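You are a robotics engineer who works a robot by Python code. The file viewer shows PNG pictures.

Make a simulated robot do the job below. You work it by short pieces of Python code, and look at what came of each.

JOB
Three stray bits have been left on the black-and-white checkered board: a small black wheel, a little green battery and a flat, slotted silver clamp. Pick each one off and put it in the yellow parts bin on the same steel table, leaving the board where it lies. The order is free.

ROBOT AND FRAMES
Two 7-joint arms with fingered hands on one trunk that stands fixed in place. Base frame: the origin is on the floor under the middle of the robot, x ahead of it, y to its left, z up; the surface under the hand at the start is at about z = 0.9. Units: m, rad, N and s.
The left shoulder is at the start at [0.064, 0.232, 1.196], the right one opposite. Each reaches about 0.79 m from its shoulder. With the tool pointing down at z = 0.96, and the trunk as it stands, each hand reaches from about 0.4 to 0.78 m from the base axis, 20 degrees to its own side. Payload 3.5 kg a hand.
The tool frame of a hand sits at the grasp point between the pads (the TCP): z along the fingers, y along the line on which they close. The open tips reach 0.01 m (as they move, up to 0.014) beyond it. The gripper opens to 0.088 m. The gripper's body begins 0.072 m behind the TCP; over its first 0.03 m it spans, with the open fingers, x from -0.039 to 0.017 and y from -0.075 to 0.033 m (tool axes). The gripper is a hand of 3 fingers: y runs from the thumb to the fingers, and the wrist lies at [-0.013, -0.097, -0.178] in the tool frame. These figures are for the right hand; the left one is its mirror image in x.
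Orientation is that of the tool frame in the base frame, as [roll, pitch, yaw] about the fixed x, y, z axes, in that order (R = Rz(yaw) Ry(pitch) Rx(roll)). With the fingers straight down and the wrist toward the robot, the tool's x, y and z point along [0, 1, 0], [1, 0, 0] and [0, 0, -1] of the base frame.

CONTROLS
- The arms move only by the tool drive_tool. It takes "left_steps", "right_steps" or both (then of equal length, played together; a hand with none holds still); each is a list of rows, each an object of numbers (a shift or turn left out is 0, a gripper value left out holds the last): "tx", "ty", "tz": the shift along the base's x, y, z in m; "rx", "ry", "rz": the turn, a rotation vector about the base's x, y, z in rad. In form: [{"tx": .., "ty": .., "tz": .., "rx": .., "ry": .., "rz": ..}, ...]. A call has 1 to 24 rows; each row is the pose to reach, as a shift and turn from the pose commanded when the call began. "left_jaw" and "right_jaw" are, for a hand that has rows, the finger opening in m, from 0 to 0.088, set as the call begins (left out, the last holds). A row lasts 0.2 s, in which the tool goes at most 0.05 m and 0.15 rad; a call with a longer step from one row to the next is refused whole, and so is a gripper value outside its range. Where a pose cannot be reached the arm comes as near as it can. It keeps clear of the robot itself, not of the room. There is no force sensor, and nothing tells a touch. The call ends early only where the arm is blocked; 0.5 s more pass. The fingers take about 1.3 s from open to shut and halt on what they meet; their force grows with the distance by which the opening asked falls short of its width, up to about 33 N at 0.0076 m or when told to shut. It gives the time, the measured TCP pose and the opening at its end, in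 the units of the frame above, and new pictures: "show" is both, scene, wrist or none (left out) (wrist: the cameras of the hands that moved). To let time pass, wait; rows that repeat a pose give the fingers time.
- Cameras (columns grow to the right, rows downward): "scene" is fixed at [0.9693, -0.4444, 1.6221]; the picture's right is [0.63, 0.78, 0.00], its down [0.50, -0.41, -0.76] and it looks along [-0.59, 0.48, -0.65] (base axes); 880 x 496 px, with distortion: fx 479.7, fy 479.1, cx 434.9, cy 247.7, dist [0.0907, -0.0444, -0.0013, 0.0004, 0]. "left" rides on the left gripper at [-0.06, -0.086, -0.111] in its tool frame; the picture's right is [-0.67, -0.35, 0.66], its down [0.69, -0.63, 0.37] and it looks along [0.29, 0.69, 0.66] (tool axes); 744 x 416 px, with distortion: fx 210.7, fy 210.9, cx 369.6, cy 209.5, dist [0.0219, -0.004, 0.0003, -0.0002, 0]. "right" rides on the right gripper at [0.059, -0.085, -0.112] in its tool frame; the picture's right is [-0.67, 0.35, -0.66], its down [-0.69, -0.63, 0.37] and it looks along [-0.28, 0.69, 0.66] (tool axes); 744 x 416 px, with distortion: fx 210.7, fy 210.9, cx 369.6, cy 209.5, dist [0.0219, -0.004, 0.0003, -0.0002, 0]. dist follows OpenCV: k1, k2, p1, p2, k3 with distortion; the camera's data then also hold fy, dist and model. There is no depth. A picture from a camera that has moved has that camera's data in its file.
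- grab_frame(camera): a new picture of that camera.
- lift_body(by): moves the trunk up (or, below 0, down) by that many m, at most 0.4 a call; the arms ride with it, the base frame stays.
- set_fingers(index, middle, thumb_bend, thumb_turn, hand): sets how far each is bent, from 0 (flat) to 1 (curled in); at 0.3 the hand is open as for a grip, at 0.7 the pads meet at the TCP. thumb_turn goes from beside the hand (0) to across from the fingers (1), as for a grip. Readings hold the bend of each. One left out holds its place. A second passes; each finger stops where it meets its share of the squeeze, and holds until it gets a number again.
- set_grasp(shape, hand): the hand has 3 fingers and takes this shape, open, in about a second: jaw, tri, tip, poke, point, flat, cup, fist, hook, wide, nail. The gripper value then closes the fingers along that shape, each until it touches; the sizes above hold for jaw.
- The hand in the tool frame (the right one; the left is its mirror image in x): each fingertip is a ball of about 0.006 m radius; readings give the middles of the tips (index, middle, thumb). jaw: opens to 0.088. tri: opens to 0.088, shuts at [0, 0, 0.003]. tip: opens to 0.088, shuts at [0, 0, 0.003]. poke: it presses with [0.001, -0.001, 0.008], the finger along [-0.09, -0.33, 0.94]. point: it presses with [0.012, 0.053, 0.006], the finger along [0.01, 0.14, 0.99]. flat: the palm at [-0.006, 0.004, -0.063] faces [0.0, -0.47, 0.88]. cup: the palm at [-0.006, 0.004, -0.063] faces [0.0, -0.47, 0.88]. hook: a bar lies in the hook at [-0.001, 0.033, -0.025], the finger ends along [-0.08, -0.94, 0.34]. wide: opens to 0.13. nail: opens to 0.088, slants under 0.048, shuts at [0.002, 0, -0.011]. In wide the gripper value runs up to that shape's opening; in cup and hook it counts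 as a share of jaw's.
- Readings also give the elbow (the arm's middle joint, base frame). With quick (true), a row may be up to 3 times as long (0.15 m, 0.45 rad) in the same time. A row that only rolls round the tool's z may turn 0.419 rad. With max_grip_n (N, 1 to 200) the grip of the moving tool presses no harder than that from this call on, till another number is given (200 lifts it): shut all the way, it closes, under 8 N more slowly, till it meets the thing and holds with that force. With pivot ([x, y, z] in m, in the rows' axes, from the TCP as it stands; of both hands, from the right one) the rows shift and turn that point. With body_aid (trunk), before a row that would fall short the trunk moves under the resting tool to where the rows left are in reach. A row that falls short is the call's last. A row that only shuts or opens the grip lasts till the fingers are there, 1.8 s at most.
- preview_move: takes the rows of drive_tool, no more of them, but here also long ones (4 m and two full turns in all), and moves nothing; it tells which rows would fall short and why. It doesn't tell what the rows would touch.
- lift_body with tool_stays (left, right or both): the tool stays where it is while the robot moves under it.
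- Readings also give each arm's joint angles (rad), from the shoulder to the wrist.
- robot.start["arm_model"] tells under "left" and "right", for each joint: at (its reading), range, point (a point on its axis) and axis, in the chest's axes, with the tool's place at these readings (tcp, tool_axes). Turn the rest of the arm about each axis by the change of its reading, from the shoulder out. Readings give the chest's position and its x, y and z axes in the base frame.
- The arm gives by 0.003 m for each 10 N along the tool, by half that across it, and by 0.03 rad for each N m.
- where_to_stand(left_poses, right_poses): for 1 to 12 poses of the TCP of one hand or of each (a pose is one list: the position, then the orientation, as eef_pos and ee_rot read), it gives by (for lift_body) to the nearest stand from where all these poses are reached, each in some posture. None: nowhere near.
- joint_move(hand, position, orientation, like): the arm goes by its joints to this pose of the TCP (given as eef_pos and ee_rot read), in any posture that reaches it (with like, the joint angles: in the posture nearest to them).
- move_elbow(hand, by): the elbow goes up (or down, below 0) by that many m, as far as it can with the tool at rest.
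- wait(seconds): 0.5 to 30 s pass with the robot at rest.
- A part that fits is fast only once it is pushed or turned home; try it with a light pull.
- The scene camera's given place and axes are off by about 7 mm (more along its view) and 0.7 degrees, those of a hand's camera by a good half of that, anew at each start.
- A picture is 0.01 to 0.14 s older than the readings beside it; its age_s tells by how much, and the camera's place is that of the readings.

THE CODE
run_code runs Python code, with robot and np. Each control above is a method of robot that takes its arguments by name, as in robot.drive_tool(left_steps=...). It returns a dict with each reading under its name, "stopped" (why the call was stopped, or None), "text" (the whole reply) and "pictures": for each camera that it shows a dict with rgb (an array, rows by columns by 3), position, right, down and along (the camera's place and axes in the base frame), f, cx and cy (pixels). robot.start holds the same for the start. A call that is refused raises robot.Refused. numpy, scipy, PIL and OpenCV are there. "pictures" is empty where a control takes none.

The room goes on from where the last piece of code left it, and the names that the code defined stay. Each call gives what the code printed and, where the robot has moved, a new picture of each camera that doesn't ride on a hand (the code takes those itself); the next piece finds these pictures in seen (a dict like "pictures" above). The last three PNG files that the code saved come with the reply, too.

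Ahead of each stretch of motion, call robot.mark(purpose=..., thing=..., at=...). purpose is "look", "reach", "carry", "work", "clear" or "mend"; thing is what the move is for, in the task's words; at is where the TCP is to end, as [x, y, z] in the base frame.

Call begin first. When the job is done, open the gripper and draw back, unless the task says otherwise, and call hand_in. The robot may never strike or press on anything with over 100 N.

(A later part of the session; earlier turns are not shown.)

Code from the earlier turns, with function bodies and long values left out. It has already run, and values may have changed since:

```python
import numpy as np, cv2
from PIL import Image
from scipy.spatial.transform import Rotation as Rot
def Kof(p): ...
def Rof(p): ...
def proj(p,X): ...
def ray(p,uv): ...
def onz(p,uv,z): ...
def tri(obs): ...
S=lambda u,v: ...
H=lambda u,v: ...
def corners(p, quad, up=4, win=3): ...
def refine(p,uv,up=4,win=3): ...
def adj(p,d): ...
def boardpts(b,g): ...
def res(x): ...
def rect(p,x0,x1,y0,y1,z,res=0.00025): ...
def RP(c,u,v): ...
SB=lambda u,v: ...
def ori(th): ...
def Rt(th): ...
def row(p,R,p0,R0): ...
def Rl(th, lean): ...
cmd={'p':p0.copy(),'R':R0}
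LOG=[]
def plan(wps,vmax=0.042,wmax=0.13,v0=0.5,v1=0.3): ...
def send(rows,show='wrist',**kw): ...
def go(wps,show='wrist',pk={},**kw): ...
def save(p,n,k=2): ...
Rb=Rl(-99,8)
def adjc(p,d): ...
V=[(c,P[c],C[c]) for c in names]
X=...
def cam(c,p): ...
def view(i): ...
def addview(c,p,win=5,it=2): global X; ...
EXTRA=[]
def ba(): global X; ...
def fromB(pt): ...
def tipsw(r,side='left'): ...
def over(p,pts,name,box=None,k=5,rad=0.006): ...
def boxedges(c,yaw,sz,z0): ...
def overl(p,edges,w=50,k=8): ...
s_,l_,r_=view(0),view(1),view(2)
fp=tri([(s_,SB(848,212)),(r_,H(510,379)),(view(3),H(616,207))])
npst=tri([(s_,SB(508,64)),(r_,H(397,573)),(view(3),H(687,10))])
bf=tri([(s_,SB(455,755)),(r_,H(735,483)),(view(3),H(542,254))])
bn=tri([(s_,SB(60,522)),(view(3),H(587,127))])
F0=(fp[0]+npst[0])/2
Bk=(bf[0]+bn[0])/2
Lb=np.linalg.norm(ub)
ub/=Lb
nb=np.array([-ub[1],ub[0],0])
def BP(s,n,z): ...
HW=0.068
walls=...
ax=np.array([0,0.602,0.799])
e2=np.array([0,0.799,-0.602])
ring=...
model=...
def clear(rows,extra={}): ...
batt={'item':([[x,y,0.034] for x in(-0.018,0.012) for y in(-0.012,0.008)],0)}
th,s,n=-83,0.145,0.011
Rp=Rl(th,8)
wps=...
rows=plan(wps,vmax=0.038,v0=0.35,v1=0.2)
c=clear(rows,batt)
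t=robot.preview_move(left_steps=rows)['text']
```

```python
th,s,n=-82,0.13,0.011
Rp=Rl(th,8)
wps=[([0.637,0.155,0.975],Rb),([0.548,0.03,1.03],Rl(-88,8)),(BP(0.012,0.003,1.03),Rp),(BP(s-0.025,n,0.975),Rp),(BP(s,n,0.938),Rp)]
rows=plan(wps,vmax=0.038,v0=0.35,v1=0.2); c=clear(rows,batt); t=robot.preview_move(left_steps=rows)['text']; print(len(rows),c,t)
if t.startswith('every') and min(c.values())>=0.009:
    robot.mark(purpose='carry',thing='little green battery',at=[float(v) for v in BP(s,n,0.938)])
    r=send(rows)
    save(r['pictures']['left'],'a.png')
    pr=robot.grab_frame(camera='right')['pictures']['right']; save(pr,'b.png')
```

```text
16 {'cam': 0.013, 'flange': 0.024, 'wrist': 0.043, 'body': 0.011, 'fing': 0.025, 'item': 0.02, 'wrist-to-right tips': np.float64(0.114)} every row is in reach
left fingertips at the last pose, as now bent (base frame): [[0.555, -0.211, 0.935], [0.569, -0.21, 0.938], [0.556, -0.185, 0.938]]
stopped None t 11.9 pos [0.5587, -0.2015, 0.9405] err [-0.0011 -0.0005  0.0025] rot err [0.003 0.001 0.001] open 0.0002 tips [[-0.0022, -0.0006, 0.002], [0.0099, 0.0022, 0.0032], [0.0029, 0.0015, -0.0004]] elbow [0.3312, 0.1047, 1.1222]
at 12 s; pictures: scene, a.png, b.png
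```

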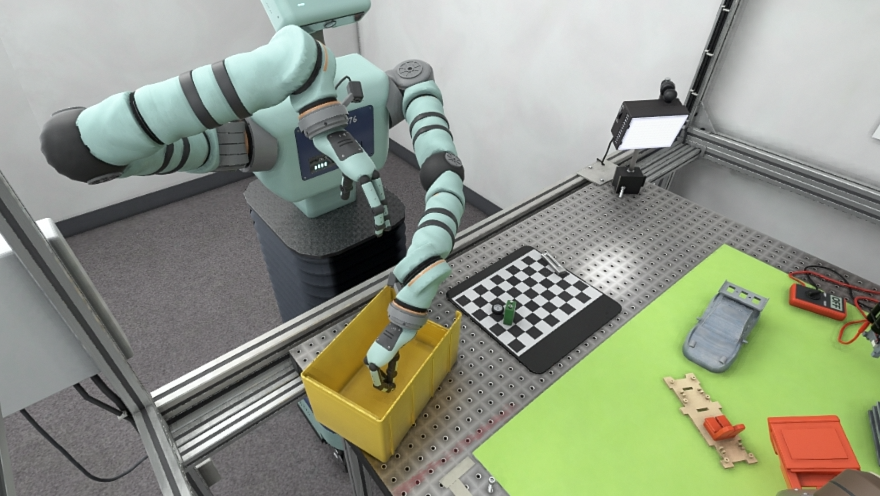

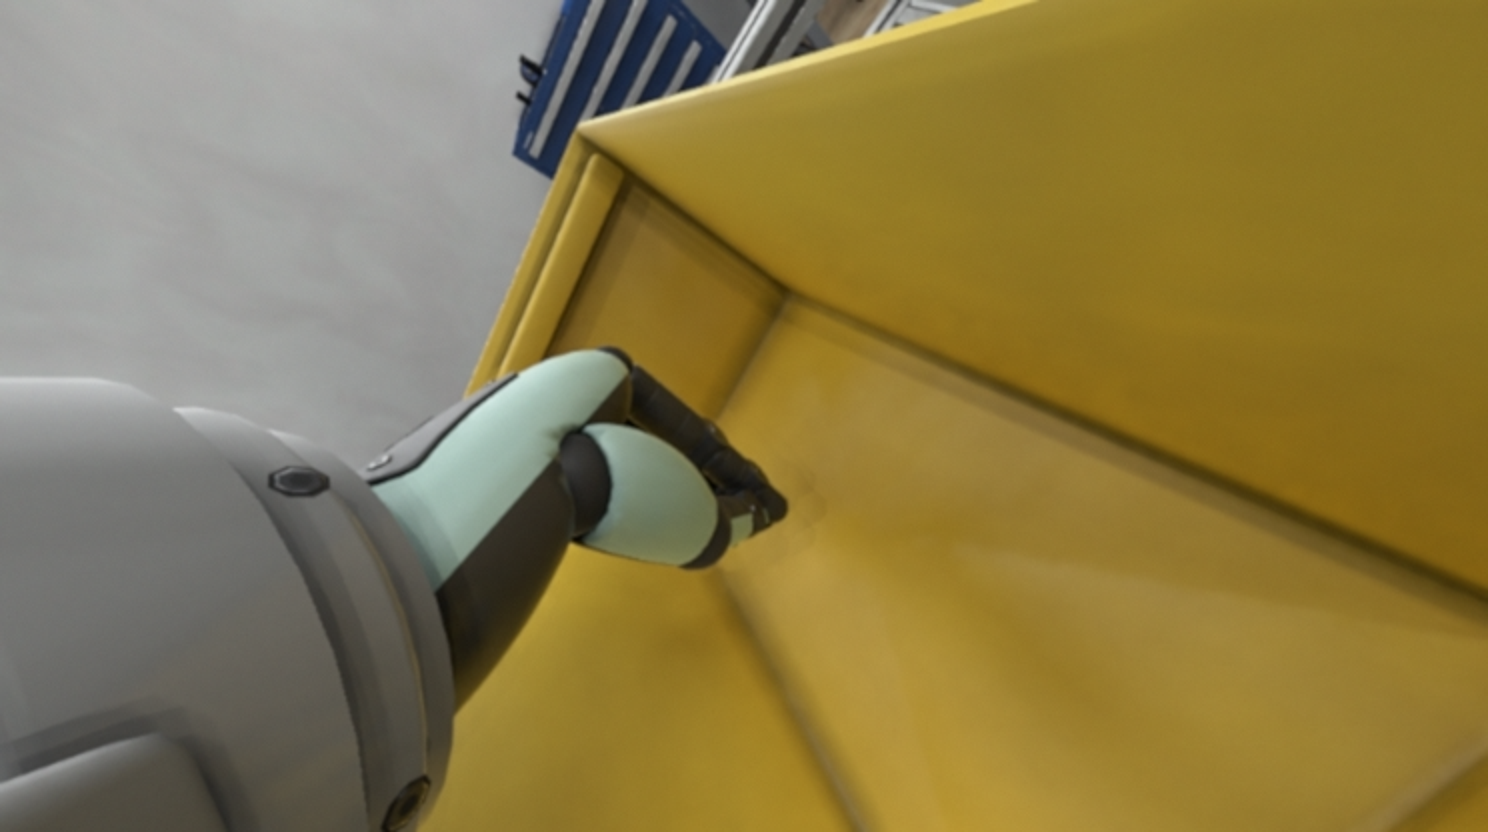

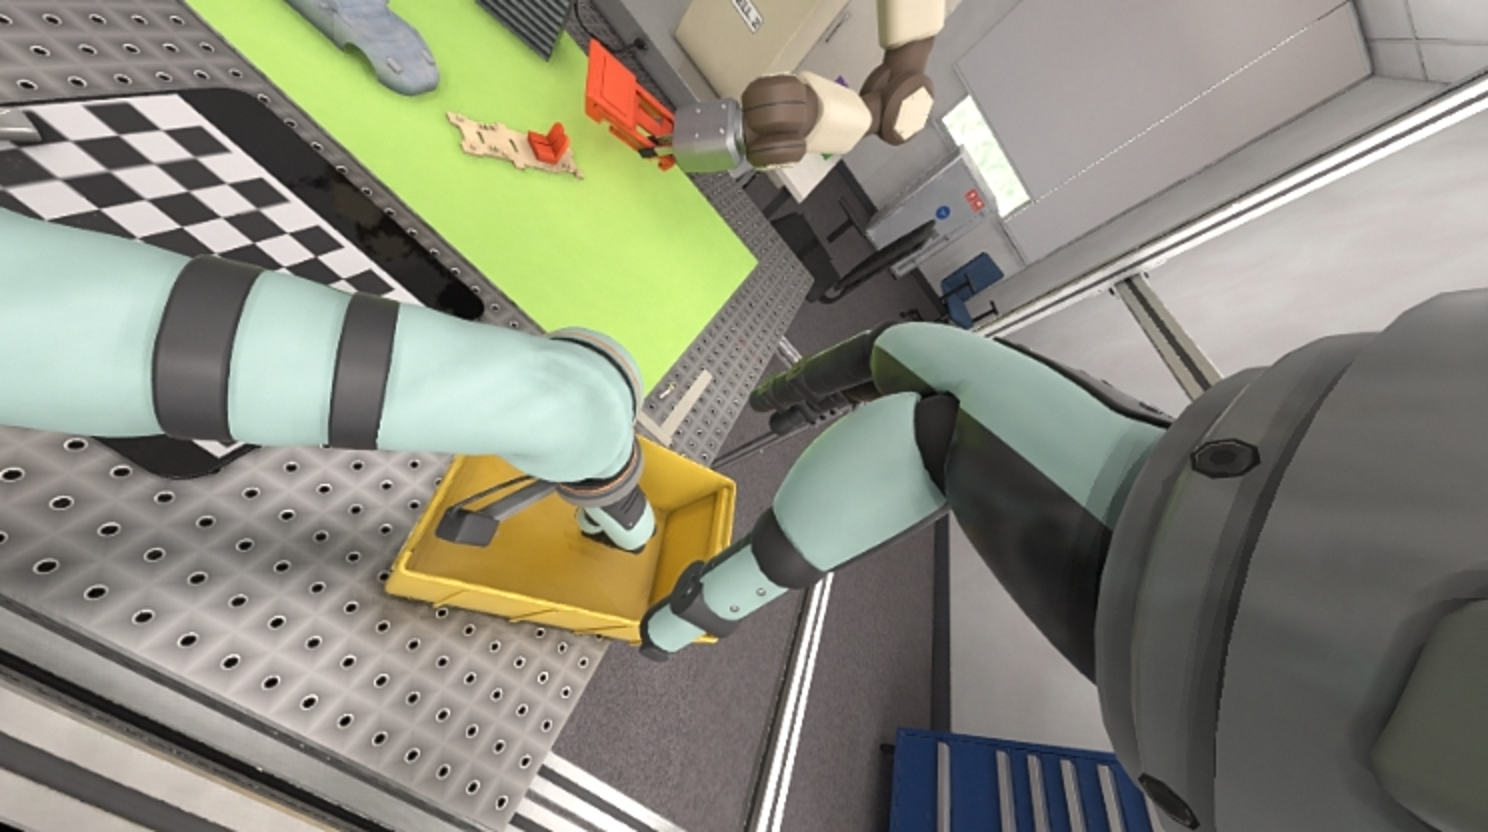

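```python
ps=robot.grab_frame(camera='scene')['pictures']['scene']
Image.fromarray(ps['rgb'][280:345,475:545]).resize((1120,1040),Image.BICUBIC).save('a.png')
Image.fromarray(rect(cam('scene',ps),0.40,0.72,0.0,0.33,X[2],0.0003)).save('b.png')
print(r['text'])
print(LOG[1]['text'])
```

```text
t: 11.9
left_eef_pos: [0.5587, -0.2015, 0.9405]
left_ee_rot: [-3.138, -0.139, 0.14]
left_opening: 0.0002
left_shape: jaw
left_bend: [0.72, 0.71, 0.72, 1.0]
left_fingertips: [[-0.0022, -0.0006, 0.002], [0.0099, 0.0022, 0.0032], [0.0029, 0.0015, -0.0004]]
left_joint angles: [1.532, -0.094, -0.852, 0.593, 1.6, -1.182, -0.332]
left_elbow: [0.3312, 0.1047, 1.1222]
right_eef_pos: [0.4766, -0.1686, 1.233]
right_ee_rot: [-3.137, 0.0, 1.571]
right_opening: 0.0879
right_shape: jaw
right_bend: [0.3, 0.3, 0.3, 0.97]
right_fingertips: [[0.0048, 0.0488, 0.0019], [-0.0086, 0.05, 0.0019], [0.0004, -0.0502, 0.001]]
right_joint angles: [2.0, 1.257, -1.182, 1.92, -2.203, 1.89, -2.616]
right_elbow: [0.2545, -0.429, 1.3272]
left joints allow a turn about the tool's z of: [0.0, -1.396]
trunk travel left (down, up): [-0.25, 0.205]
chest position: [0.0087, -0.0011, 1.1719]
chest axes: [[0.9932, 0.0002, -0.1168], [0.0, 1.0, 0.0015], [0.1168, -0.0015, 0.9932]]
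t: 7.7
left_eef_pos: [0.6394, 0.1596, 0.9369]
left_ee_rot: [-3.14, -0.139, -0.157]
left_opening: 0.0125
left_shape: jaw
left_bend: [0.66, 0.66, 0.62, 1.0]
left_fingertips: [[-0.005, 0.0106, 0.0033], [0.0088, 0.0104, 0.0034], [-0.0001, -0.0153, 0.002]]
left_joint angles: [1.306, 0.464, -0.456, 0.585, 2.012, -1.848, -0.997]
left_elbow: [0.3538, 0.2881, 1.1087]
right_eef_pos: [0.4761, -0.1671, 1.2327]
right_ee_rot: [-3.137, 0.001, 1.571]
right_opening: 0.0879
right_shape: jaw
right_bend: [0.3, 0.3, 0.3, 0.97]
right_fingertips: [[0.0048, 0.0488, 0.0019], [-0.0086, 0.05, 0.0019], [0.0004, -0.0502, 0.001]]
right_joint angles: [1.995, 1.258, -1.182, 1.923, -2.203, 1.887, -2.615]
right_elbow: [0.2546, -0.4263, 1.3291]
left joints allow a turn about the tool's z of: [0.0, -3.491]
trunk travel left (down, up): [-0.25, 0.205]
chest position: [0.0085, -0.0002, 1.1726]
chest axes: [[0.9933, 0.0, -0.1157], [0.0, 1.0, 0.0002], [0.1157, -0.0002, 0.9933]]
at 12 s; pictures: a.png, b.png
```

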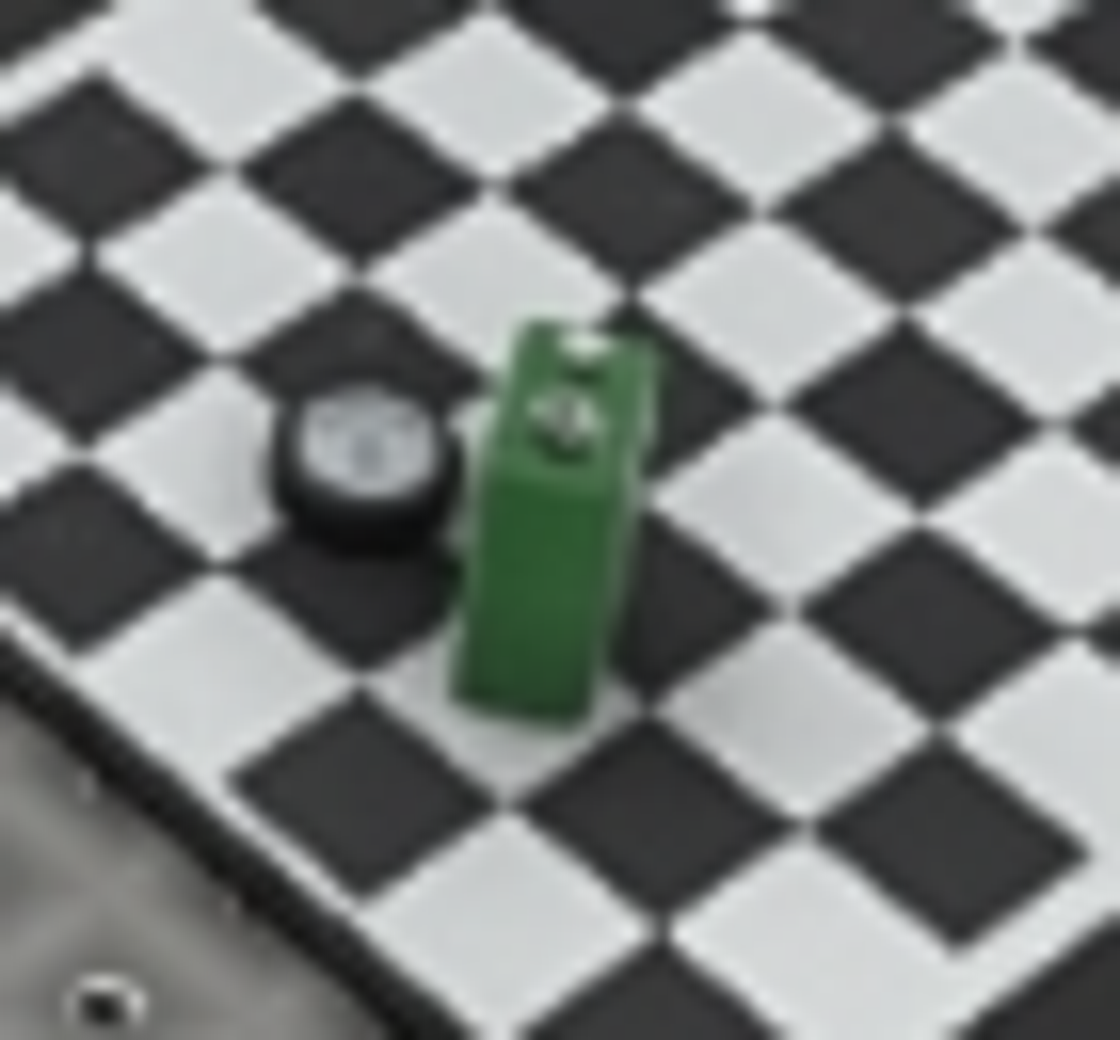

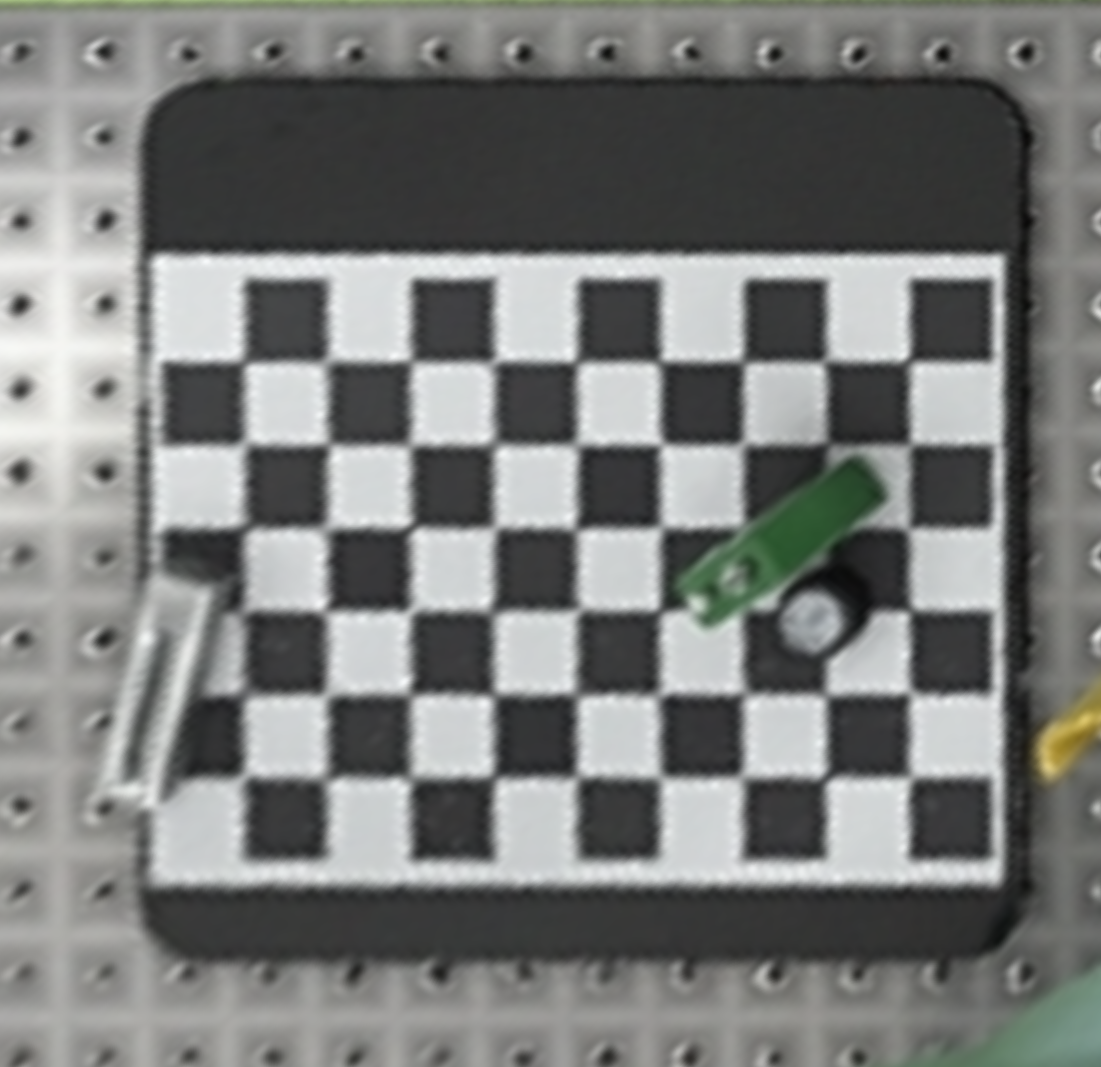

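```python
cs=cam('scene',ps)
S2=lambda u,v:np.array([475+(u+.5)/16-.5,280+(v+.5)/16-.5])
T=onz(cs,[S2(565,412),S2(590,343)],X[2]+0.0475); print(T, np.degrees(np.arctan2(*(T[0]-T[1])[[1,0]])))
Cn=onz(cs,[S2(520,318),S2(660,338),S2(628,497),S2(487,478)],X[2]+0.045); print(Cn,Cn.mean(0))
print(onz(cs,[S2(450,700),S2(588,730)],X[2]))
print('wheel',onz(cs,[S2(368,443)],X[2]+0.0096),fromB([0.5377,0.081,0.9151]))
bc=Cn.mean(0)
Image.fromarray(overl(cs,boxedges(bc,-52,(0.026,0.017,0.045),X[2]),25,20)).save('a.png')
for th,lean in [(-142,8),(-142,12),(38,0),(-52,0)]:
    Rg=Rl(th,lean); mid=Rl((th-82)/2 if th>-100 else -110,8 if lean else 4)
    wps=[(BP(0.11,0.008,0.975),Rp),(BP(0.012,0.003,1.015),Rp),([0.53,0.01,1.015],mid),([bc[0],bc[1],0.985],Rg),([bc[0],bc[1],0.927],Rg)]
    rows=plan(wps); print(th,lean,len(rows),clear(rows),robot.preview_move(left_steps=rows[:24])['text'].split('\n')[0][:200])
```

```text
[[0.57367451 0.07369923 0.95140982]
 [0.56765711 0.08435705 0.95140982]] -60.55098068853156
[[0.55790247 0.08275686 0.94890982]
 [0.57091809 0.09353053 0.94890982]
 [0.58647668 0.07137799 0.94890982]
 [0.57382761 0.06056138 0.94890982]] [0.57228121 0.07705669 0.94890982]
[[0.57049892 0.06374097 0.90390982]
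 [0.58451832 0.07343936 0.90390982]]
wheel [[0.53950913 0.07957773 0.91350982]] [0.53899492 0.08014549 0.91350117]
-142 8 16 {'cam': 0.015, 'flange': 0.027, 'wrist': 0.047, 'body': 0.012, 'fing': 0.025, 'wrist-to-right tips': np.float64(0.111)} every row is in reach
-142 12 16 {'cam': 0.015, 'flange': 0.027, 'wrist': 0.047, 'body': 0.012, 'fing': 0.025, 'wrist-to-right tips': np.float64(0.111)} every row is in reach
38 0 24 {'cam': 0.015, 'flange': 0.027, 'wrist': 0.047, 'body': 0.012, 'fing': 0.011, 'wrist-to-right tips': np.float64(0.111)} every row is in reach
-52 0 12 {'cam': 0.015, 'flange': 0.027, 'wrist': 0.047, 'body': 0.012, 'fing': 0.013, 'wrist-to-right tips': np.float64(0.111)} every row is in reach
at 12 s; pictures: scene, a.png
```

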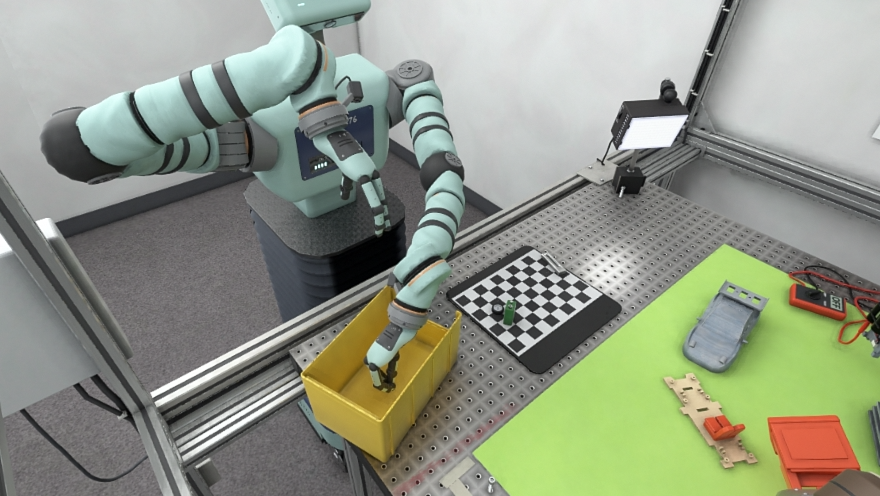

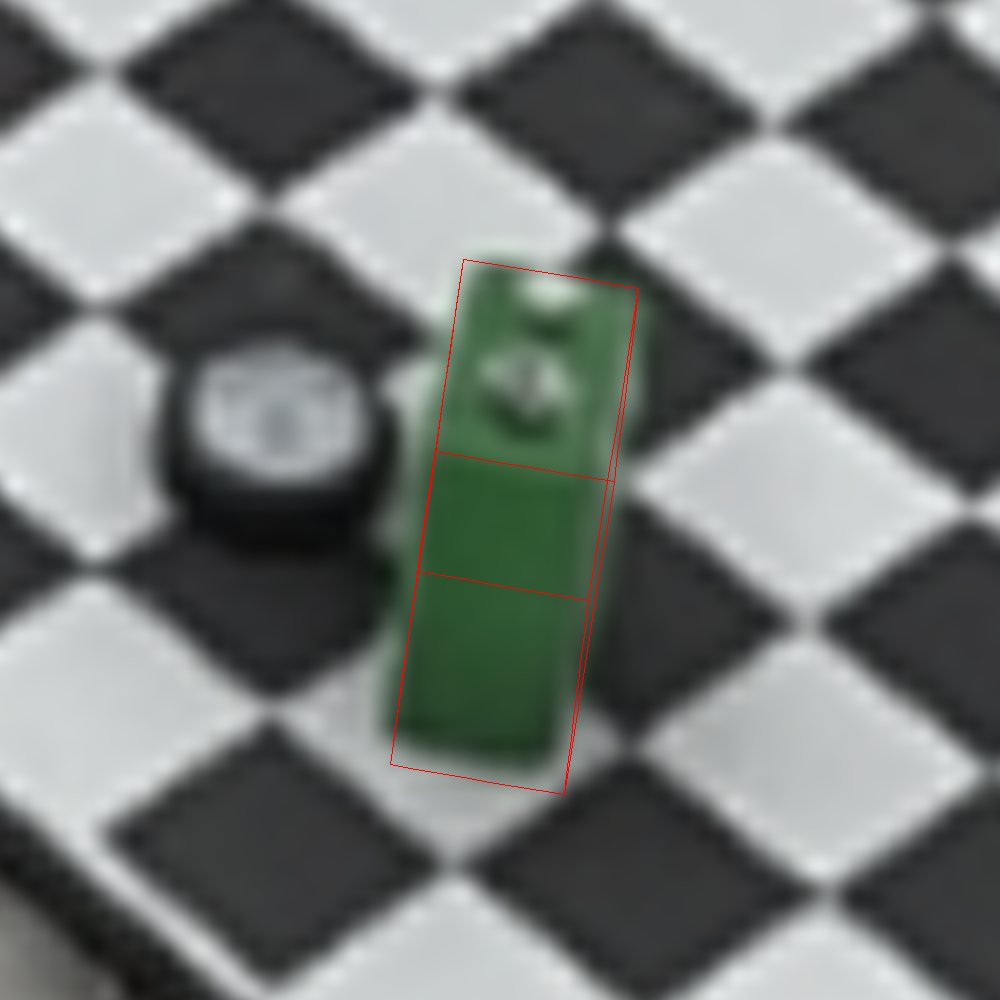

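```python
Rg=Rl(-144,8); tgt=np.array([0.571,0.079,0.926])
pre=tgt-Rg.as_matrix()[:,2]*0.052
wps=[(BP(0.11,0.008,0.975),Rp),(BP(0.012,0.003,1.012),Rl(-86,8)),([0.535,0.02,1.012],Rl(-118,8)),(pre,Rg)]
rows=plan(wps); c=clear(rows); t=robot.preview_move(left_steps=rows)['text']; print(len(rows),c,t)
if t.startswith('every') and min(c.values())>=0.009:
    robot.mark(purpose='mend',thing='little green battery',at=[float(v) for v in tgt])
    r=send(rows,left_jaw=0.042)
    save(r['pictures']['left'],'a.png')
    pr=robot.grab_frame(camera='right')['pictures']['right']; save(pr,'b.png')
```

```text
14 {'cam': 0.015, 'flange': 0.027, 'wrist': 0.047, 'body': 0.012, 'fing': 0.025, 'wrist-to-right tips': np.float64(0.111)} every row is in reach
left fingertips at the last pose, as now bent (base frame): [[0.564, 0.089, 0.977], [0.57, 0.076, 0.978], [0.566, 0.083, 0.98]]
stopped None t 15.8 pos [0.5646, 0.0848, 0.9794] err [-0.0021 -0.0001  0.0019] rot err [ 0.001 -0.001  0.001] open 0.0405 tips [[-0.0048, 0.0261, 0.0034], [0.0094, 0.0274, 0.0035], [0.0007, -0.0286, 0.0039]] elbow [0.3643, 0.2519, 1.1404]
at 16 s; pictures: scene, a.png, b.png
```

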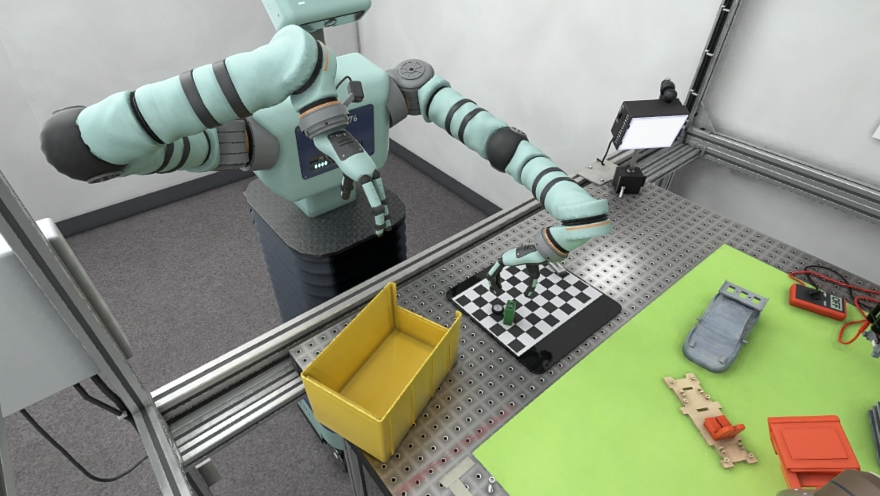

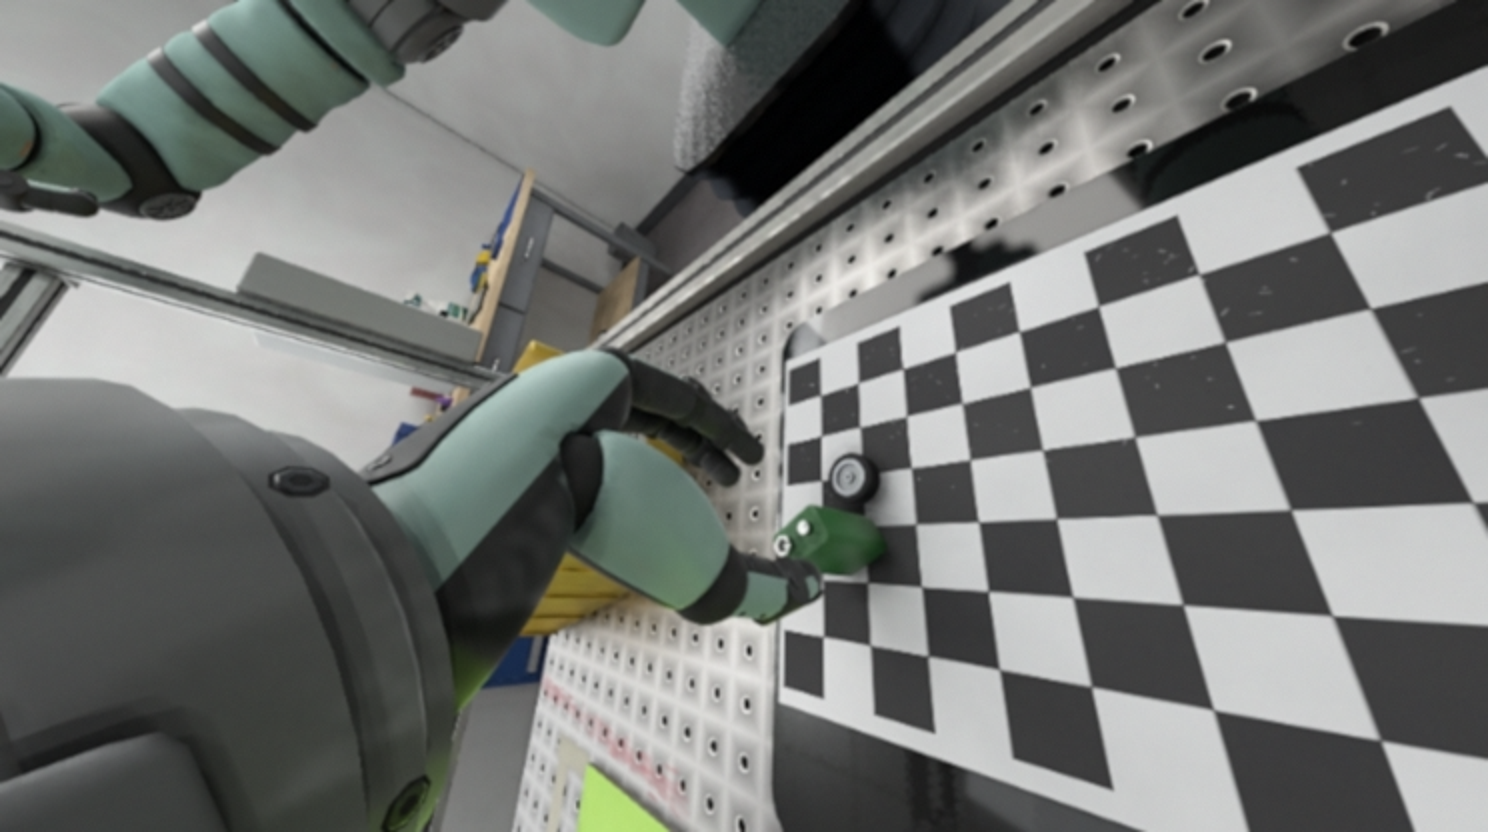

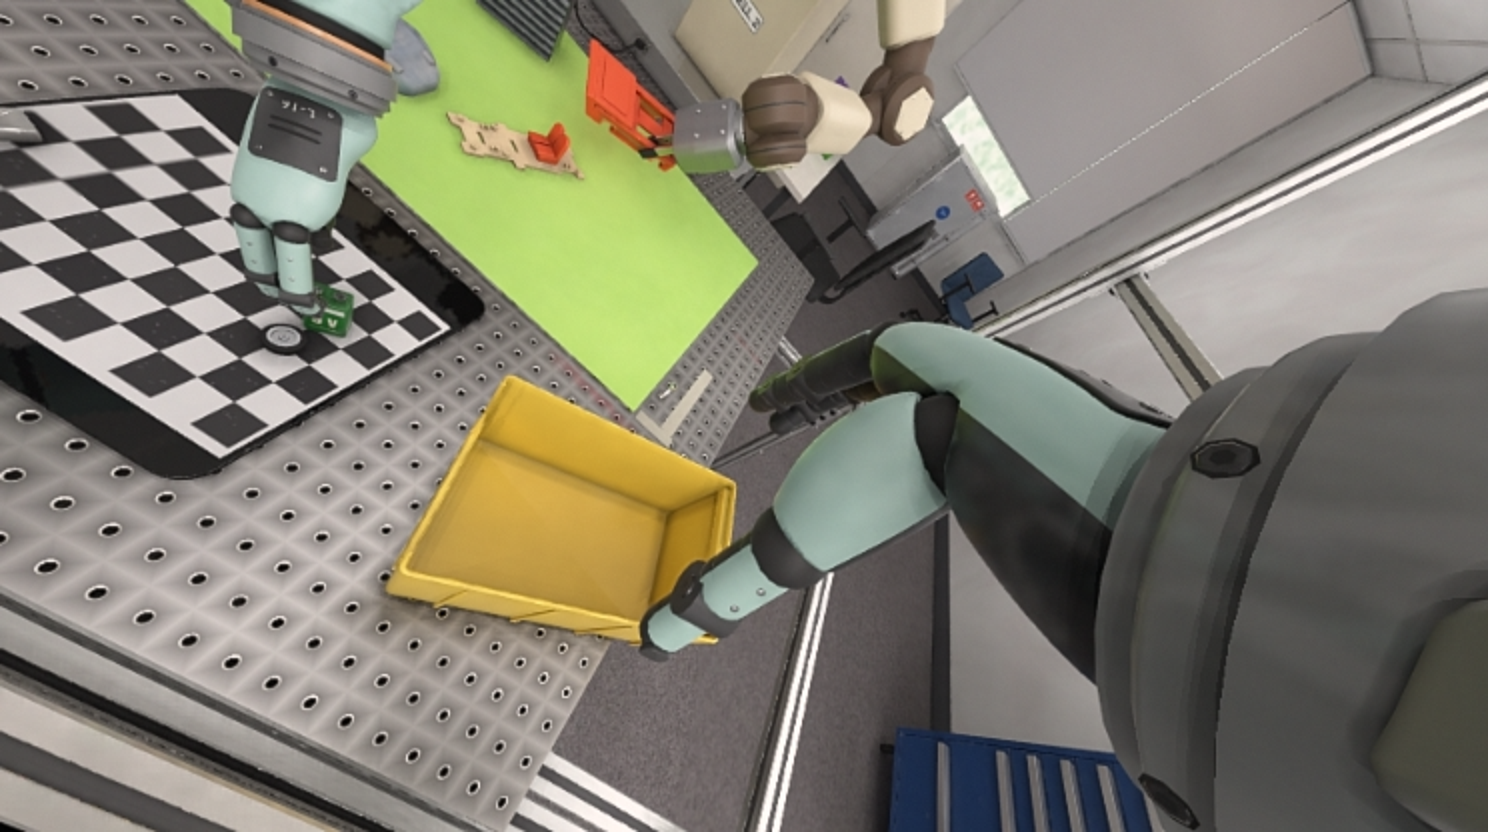

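```python
pl=r['pictures']['left']; addview('left',pl,6); ba()
vl=view(5); cs=adjc(ps,X[5:11]+X[23:29])
t1=tri([(cs,S2(565,412)),(vl,H(782,545))]); t2=tri([(cs,S2(590,343)),(vl,H(804,527))]); print(t1,t2)
bc=(t1[0]+t2[0])/2; print(bc,np.degrees(np.arctan2(*(t1[0]-t2[0])[[1,0]])))
E=boxedges(bc,-56,(0.026,0.017,0.045),X[2])
Image.fromarray(np.hstack([overl(vl,E),overl(cam('right',pr),E,25,16)])).save('a.png')
over(vl,tipsw(r),'b.png',70,7)
print('wheel',tri([(cs,S2(368,443)),(vl,H(850,477)),(view(2),RP('right',817,596)[1]),(view(4),H(828,240))]))
```

```text
corners 45 40 pred err [-0.60255693  1.26085581]
board [5.4921e-01 1.5685e-01 9.0399e-01 5.8000e-04 2.4950e-02] sd [5.70e-04 6.30e-04 2.91e-03 3.56e-03 6.00e-05] rms 0.44
[[ 0.0008 -0.0029 -0.0058  0.0058  0.0087 -0.0003]
 [-0.0031 -0.0028  0.002   0.0026  0.0052 -0.0059]
 [-0.0013  0.0038  0.0021  0.008   0.0004  0.0017]
 [ 0.     -0.     -0.      0.0002  0.0002 -0.    ]
 [ 0.      0.     -0.      0.0004  0.0002  0.0007]
 [-0.      0.      0.      0.0004  0.      0.0001]
 [-0.     -0.0006  0.0002 -0.0008 -0.0011 -0.0013]
 [-0.0002  0.0008 -0.0004 -0.0004  0.0008 -0.0006]
 [ 0.0002 -0.0001  0.0001  0.0012  0.0003  0.0006]]
(array([0.5741964 , 0.07318025, 0.95200203]), [array([0., 0.]), array([-0. , -0.1])]) (array([0.56758899, 0.08428127, 0.95141867]), [array([-0.1, -0. ]), array([0.1, 0.2])])
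[0.57089269 0.07873076 0.95171035] -59.23859476772827
wheel (array([0.53941485, 0.08016617, 0.91237932]), [array([0.1, 0.2]), array([-0.2,  0.1]), array([-0.4, -0. ]), array([-0.1, -0.2])])
at 16 s; pictures: a.png, b.png
```

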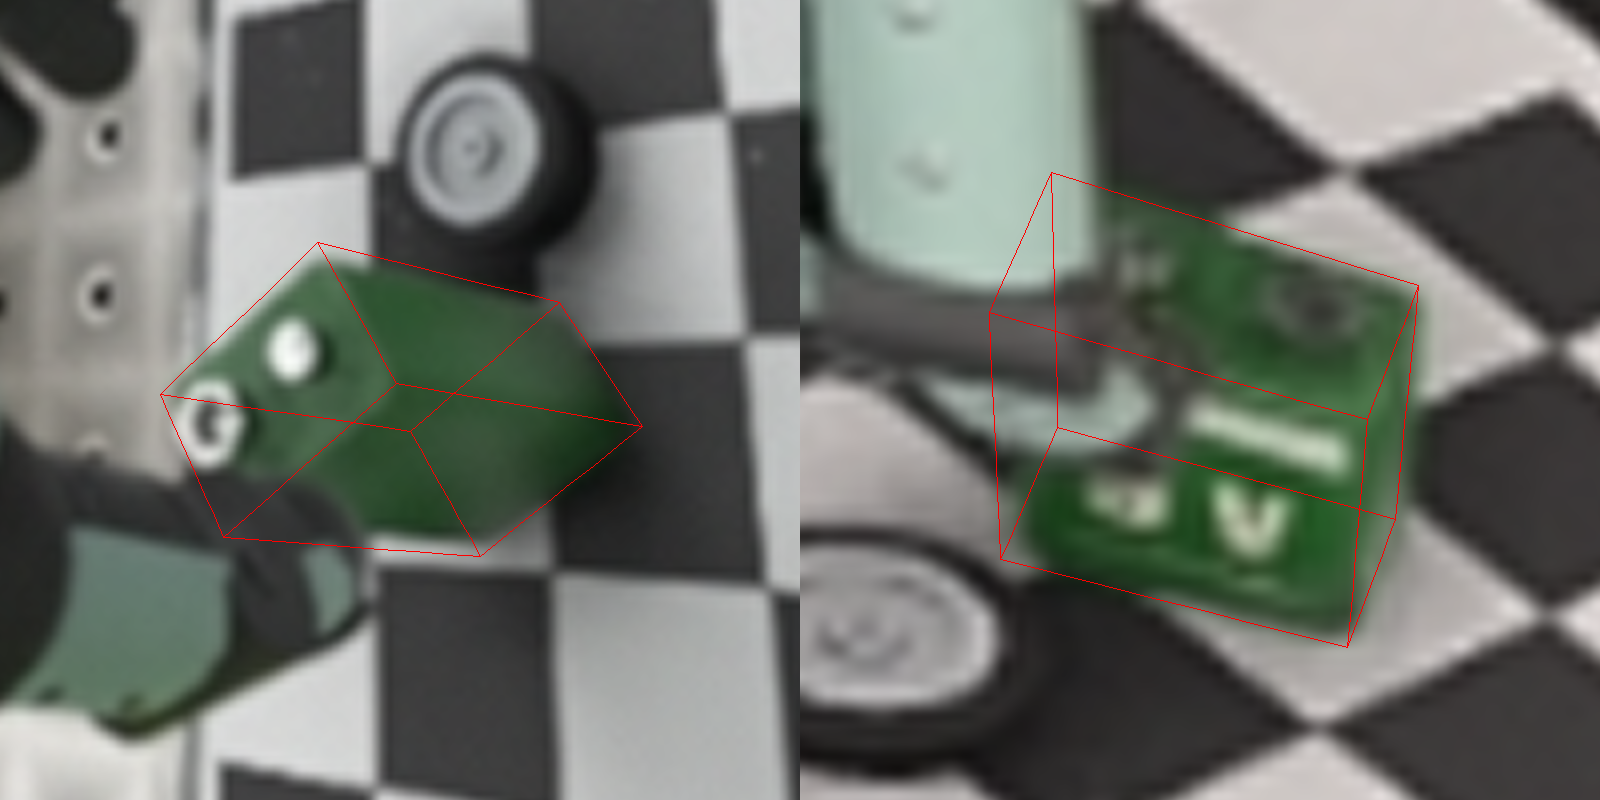

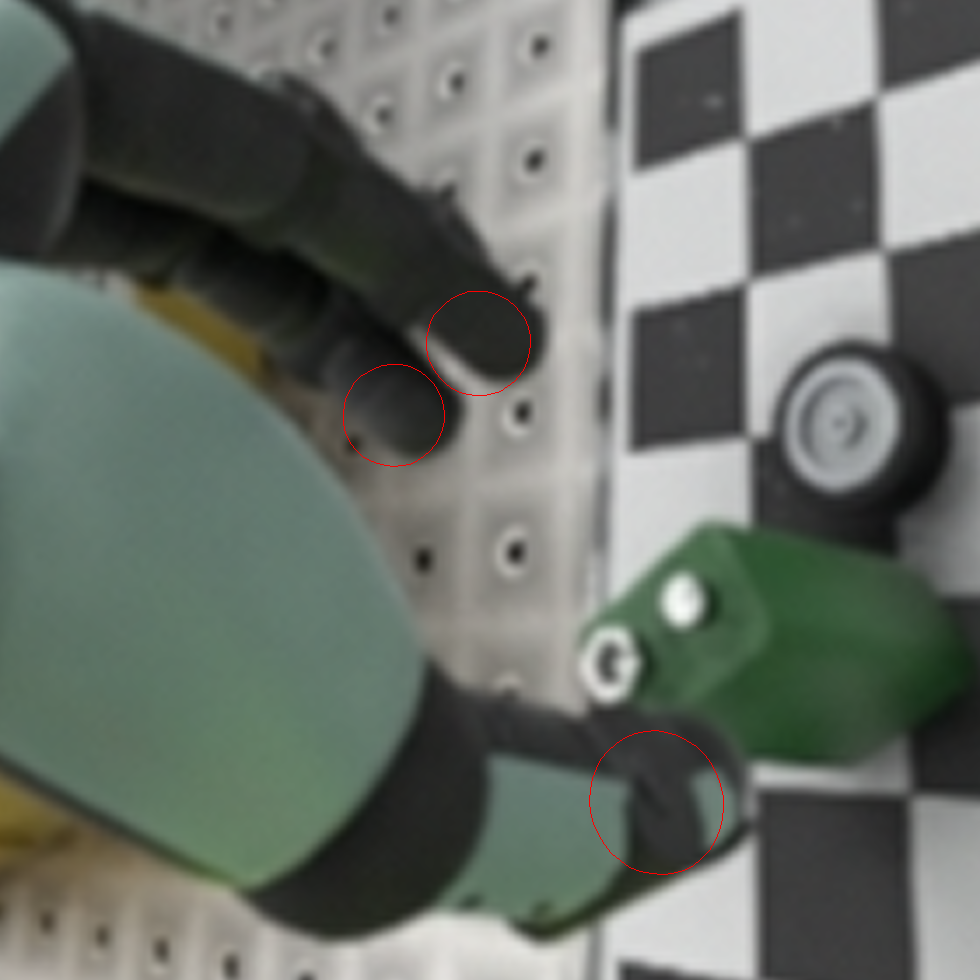

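```python
tw=tipsw(r); c0=proj(vl,tw.mean(0))[0].astype(int)
cr=lambda u,v:np.array([c0[0]-70+(u+.5)/7-.5,c0[1]-70+(v+.5)/7-.5])
tipobs=np.array([cr(496,331),cr(411,409)]); plt_=pl; twt=tw[:2].copy(); Rtt=Rot.from_euler('xyz',r['left_ee_rot'])
Xsave=X.copy()
def tipres(x): return ((proj(adjc(plt_,x[11:17]),twt)-tipobs)/0.5).ravel()
EXTRA.append(tipres); ba(); print(tipres(X)*0.5)
vl=view(5); cs=adjc(ps,X[5:11]+X[23:29])
t1=tri([(cs,S2(565,412)),(vl,H(782,545))]); t2=tri([(cs,S2(590,343)),(vl,H(804,527))]); print((t1[0]+t2[0])/2)
over(cam('scene',seen['scene']),tw,'b.png',35,14)
over(cam('right',pr),tw,'c.png',40,12)
for i,l in zip((3,4,5),(LOG[0],LOG[1],LOG[3])):
    p=V[i][1]; Rm=Rot.from_euler('xyz',l['left_ee_rot']); print(Rm.inv().apply(p['position']-l['left_eef_pos']).round(4), Rm.inv().apply(view(i)['position']-l['left_eef_pos']).round(4))
```

```text
board [0.54978 0.15698 0.90576 0.00095 0.02498] sd [4.90e-04 6.30e-04 8.00e-04 3.47e-03 5.00e-05] rms 0.45
[[ 0.0011 -0.0039 -0.0084  0.006   0.0086 -0.0006]
 [-0.0048 -0.0026  0.0006  0.0025  0.0049 -0.0065]
 [ 0.0003  0.0031  0.001   0.0087  0.0005  0.0019]
 [ 0.     -0.     -0.      0.0002  0.0002 -0.    ]
 [ 0.     -0.0001  0.      0.0019  0.0002  0.0002]
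 [ 0.      0.      0.      0.0004  0.      0.0002]
 [-0.     -0.0007  0.0004 -0.0008 -0.001  -0.0011]
 [-0.0002  0.0006 -0.0002 -0.0005  0.0009 -0.0003]
 [ 0.0005 -0.0002 -0.0001  0.0013  0.0006  0.0007]]
[-0.15065067  0.90090517 -0.08777152 -0.05557073]
[0.57152719 0.07876513 0.95352247]
[-0.0598 -0.0866 -0.1123] [-0.0586 -0.0822 -0.116 ]
[-0.0606 -0.0858 -0.1125] [-0.0585 -0.0826 -0.1163]
[-0.0609 -0.0868 -0.1139] [-0.0598 -0.0832 -0.1174]
at 16 s; pictures: b.png, c.png
```

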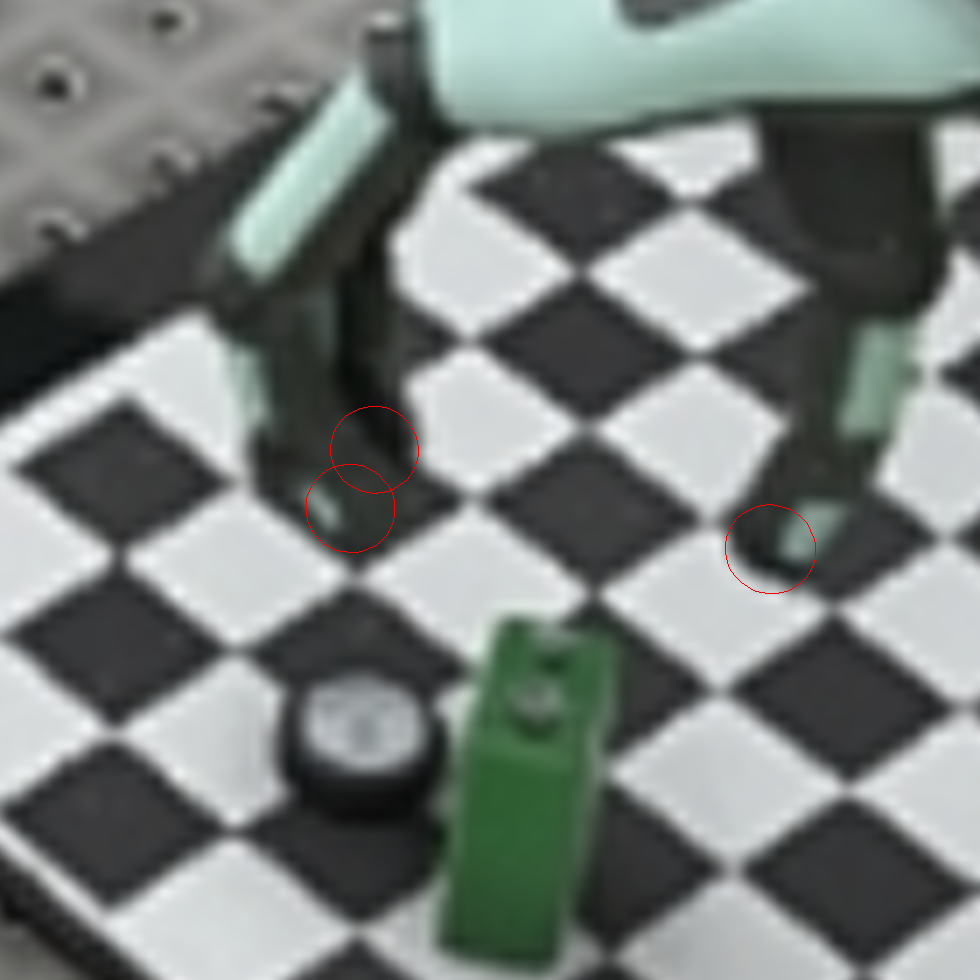

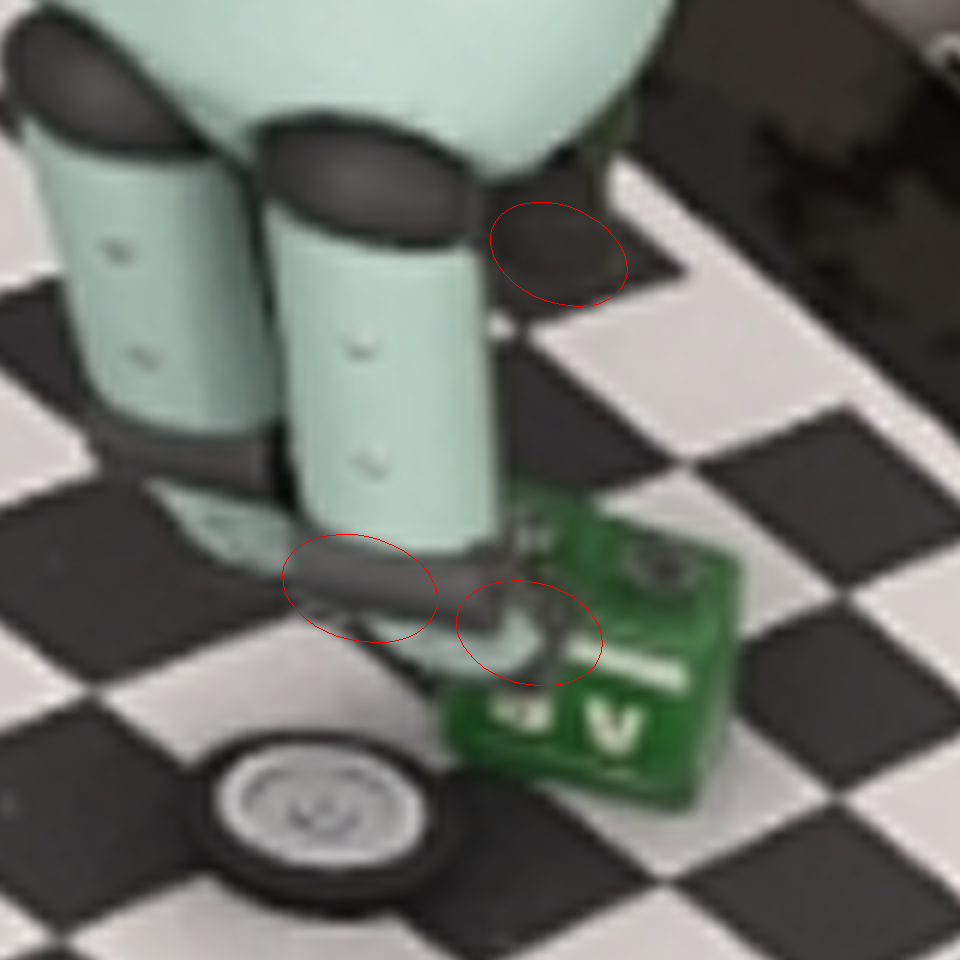

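```python
Rg=Rl(-147,8); tgt=np.array([0.5735,0.0786,0.9275])
r=go([(tgt,Rg)],show='none' if False else 'wrist',pk=dict(vmax=0.03))
if r['stopped'] is None and np.linalg.norm(np.array(r['left_eef_pos'])-[0.5715,0.0788,0.930])<0.003:
    r=send([dict(tx=0.)],left_jaw=0.011,max_grip_n=8)
save(r['pictures']['left'],'a.png')
pr=robot.grab_frame(camera='right')['pictures']['right']
over(cam('right',pr),tipsw(r),'c.png',40,12)
over(cam('scene',robot.grab_frame(camera='scene')['pictures']['scene']),tipsw(r),'b.png',35,14)
print(r['left_bend'])
```

```text
stopped None t 17.7 pos [0.5731, 0.0789, 0.9286] err [-0.0004  0.0003  0.0011] rot err [0.001 0.001 0.001] open 0.0405 tips [[-0.0048, 0.0261, 0.0034], [0.0094, 0.0274, 0.0035], [0.0007, -0.0286, 0.0039]] elbow [0.3631, 0.1805, 1.1525]
stopped None t 19.1 pos [0.573, 0.079, 0.9283] err [-0.0005  0.0004  0.0008] rot err [0.001 0.001 0.001] open 0.0151 tips [[-0.005, 0.0121, 0.003], [0.0087, 0.0121, 0.003], [-0.0006, -0.0139, 0.0026]] elbow [0.3631, 0.1805, 1.1525]
[0.65, 0.64, 0.62, 1.0]
at 19 s; pictures: scene, a.png, c.png, b.png
```

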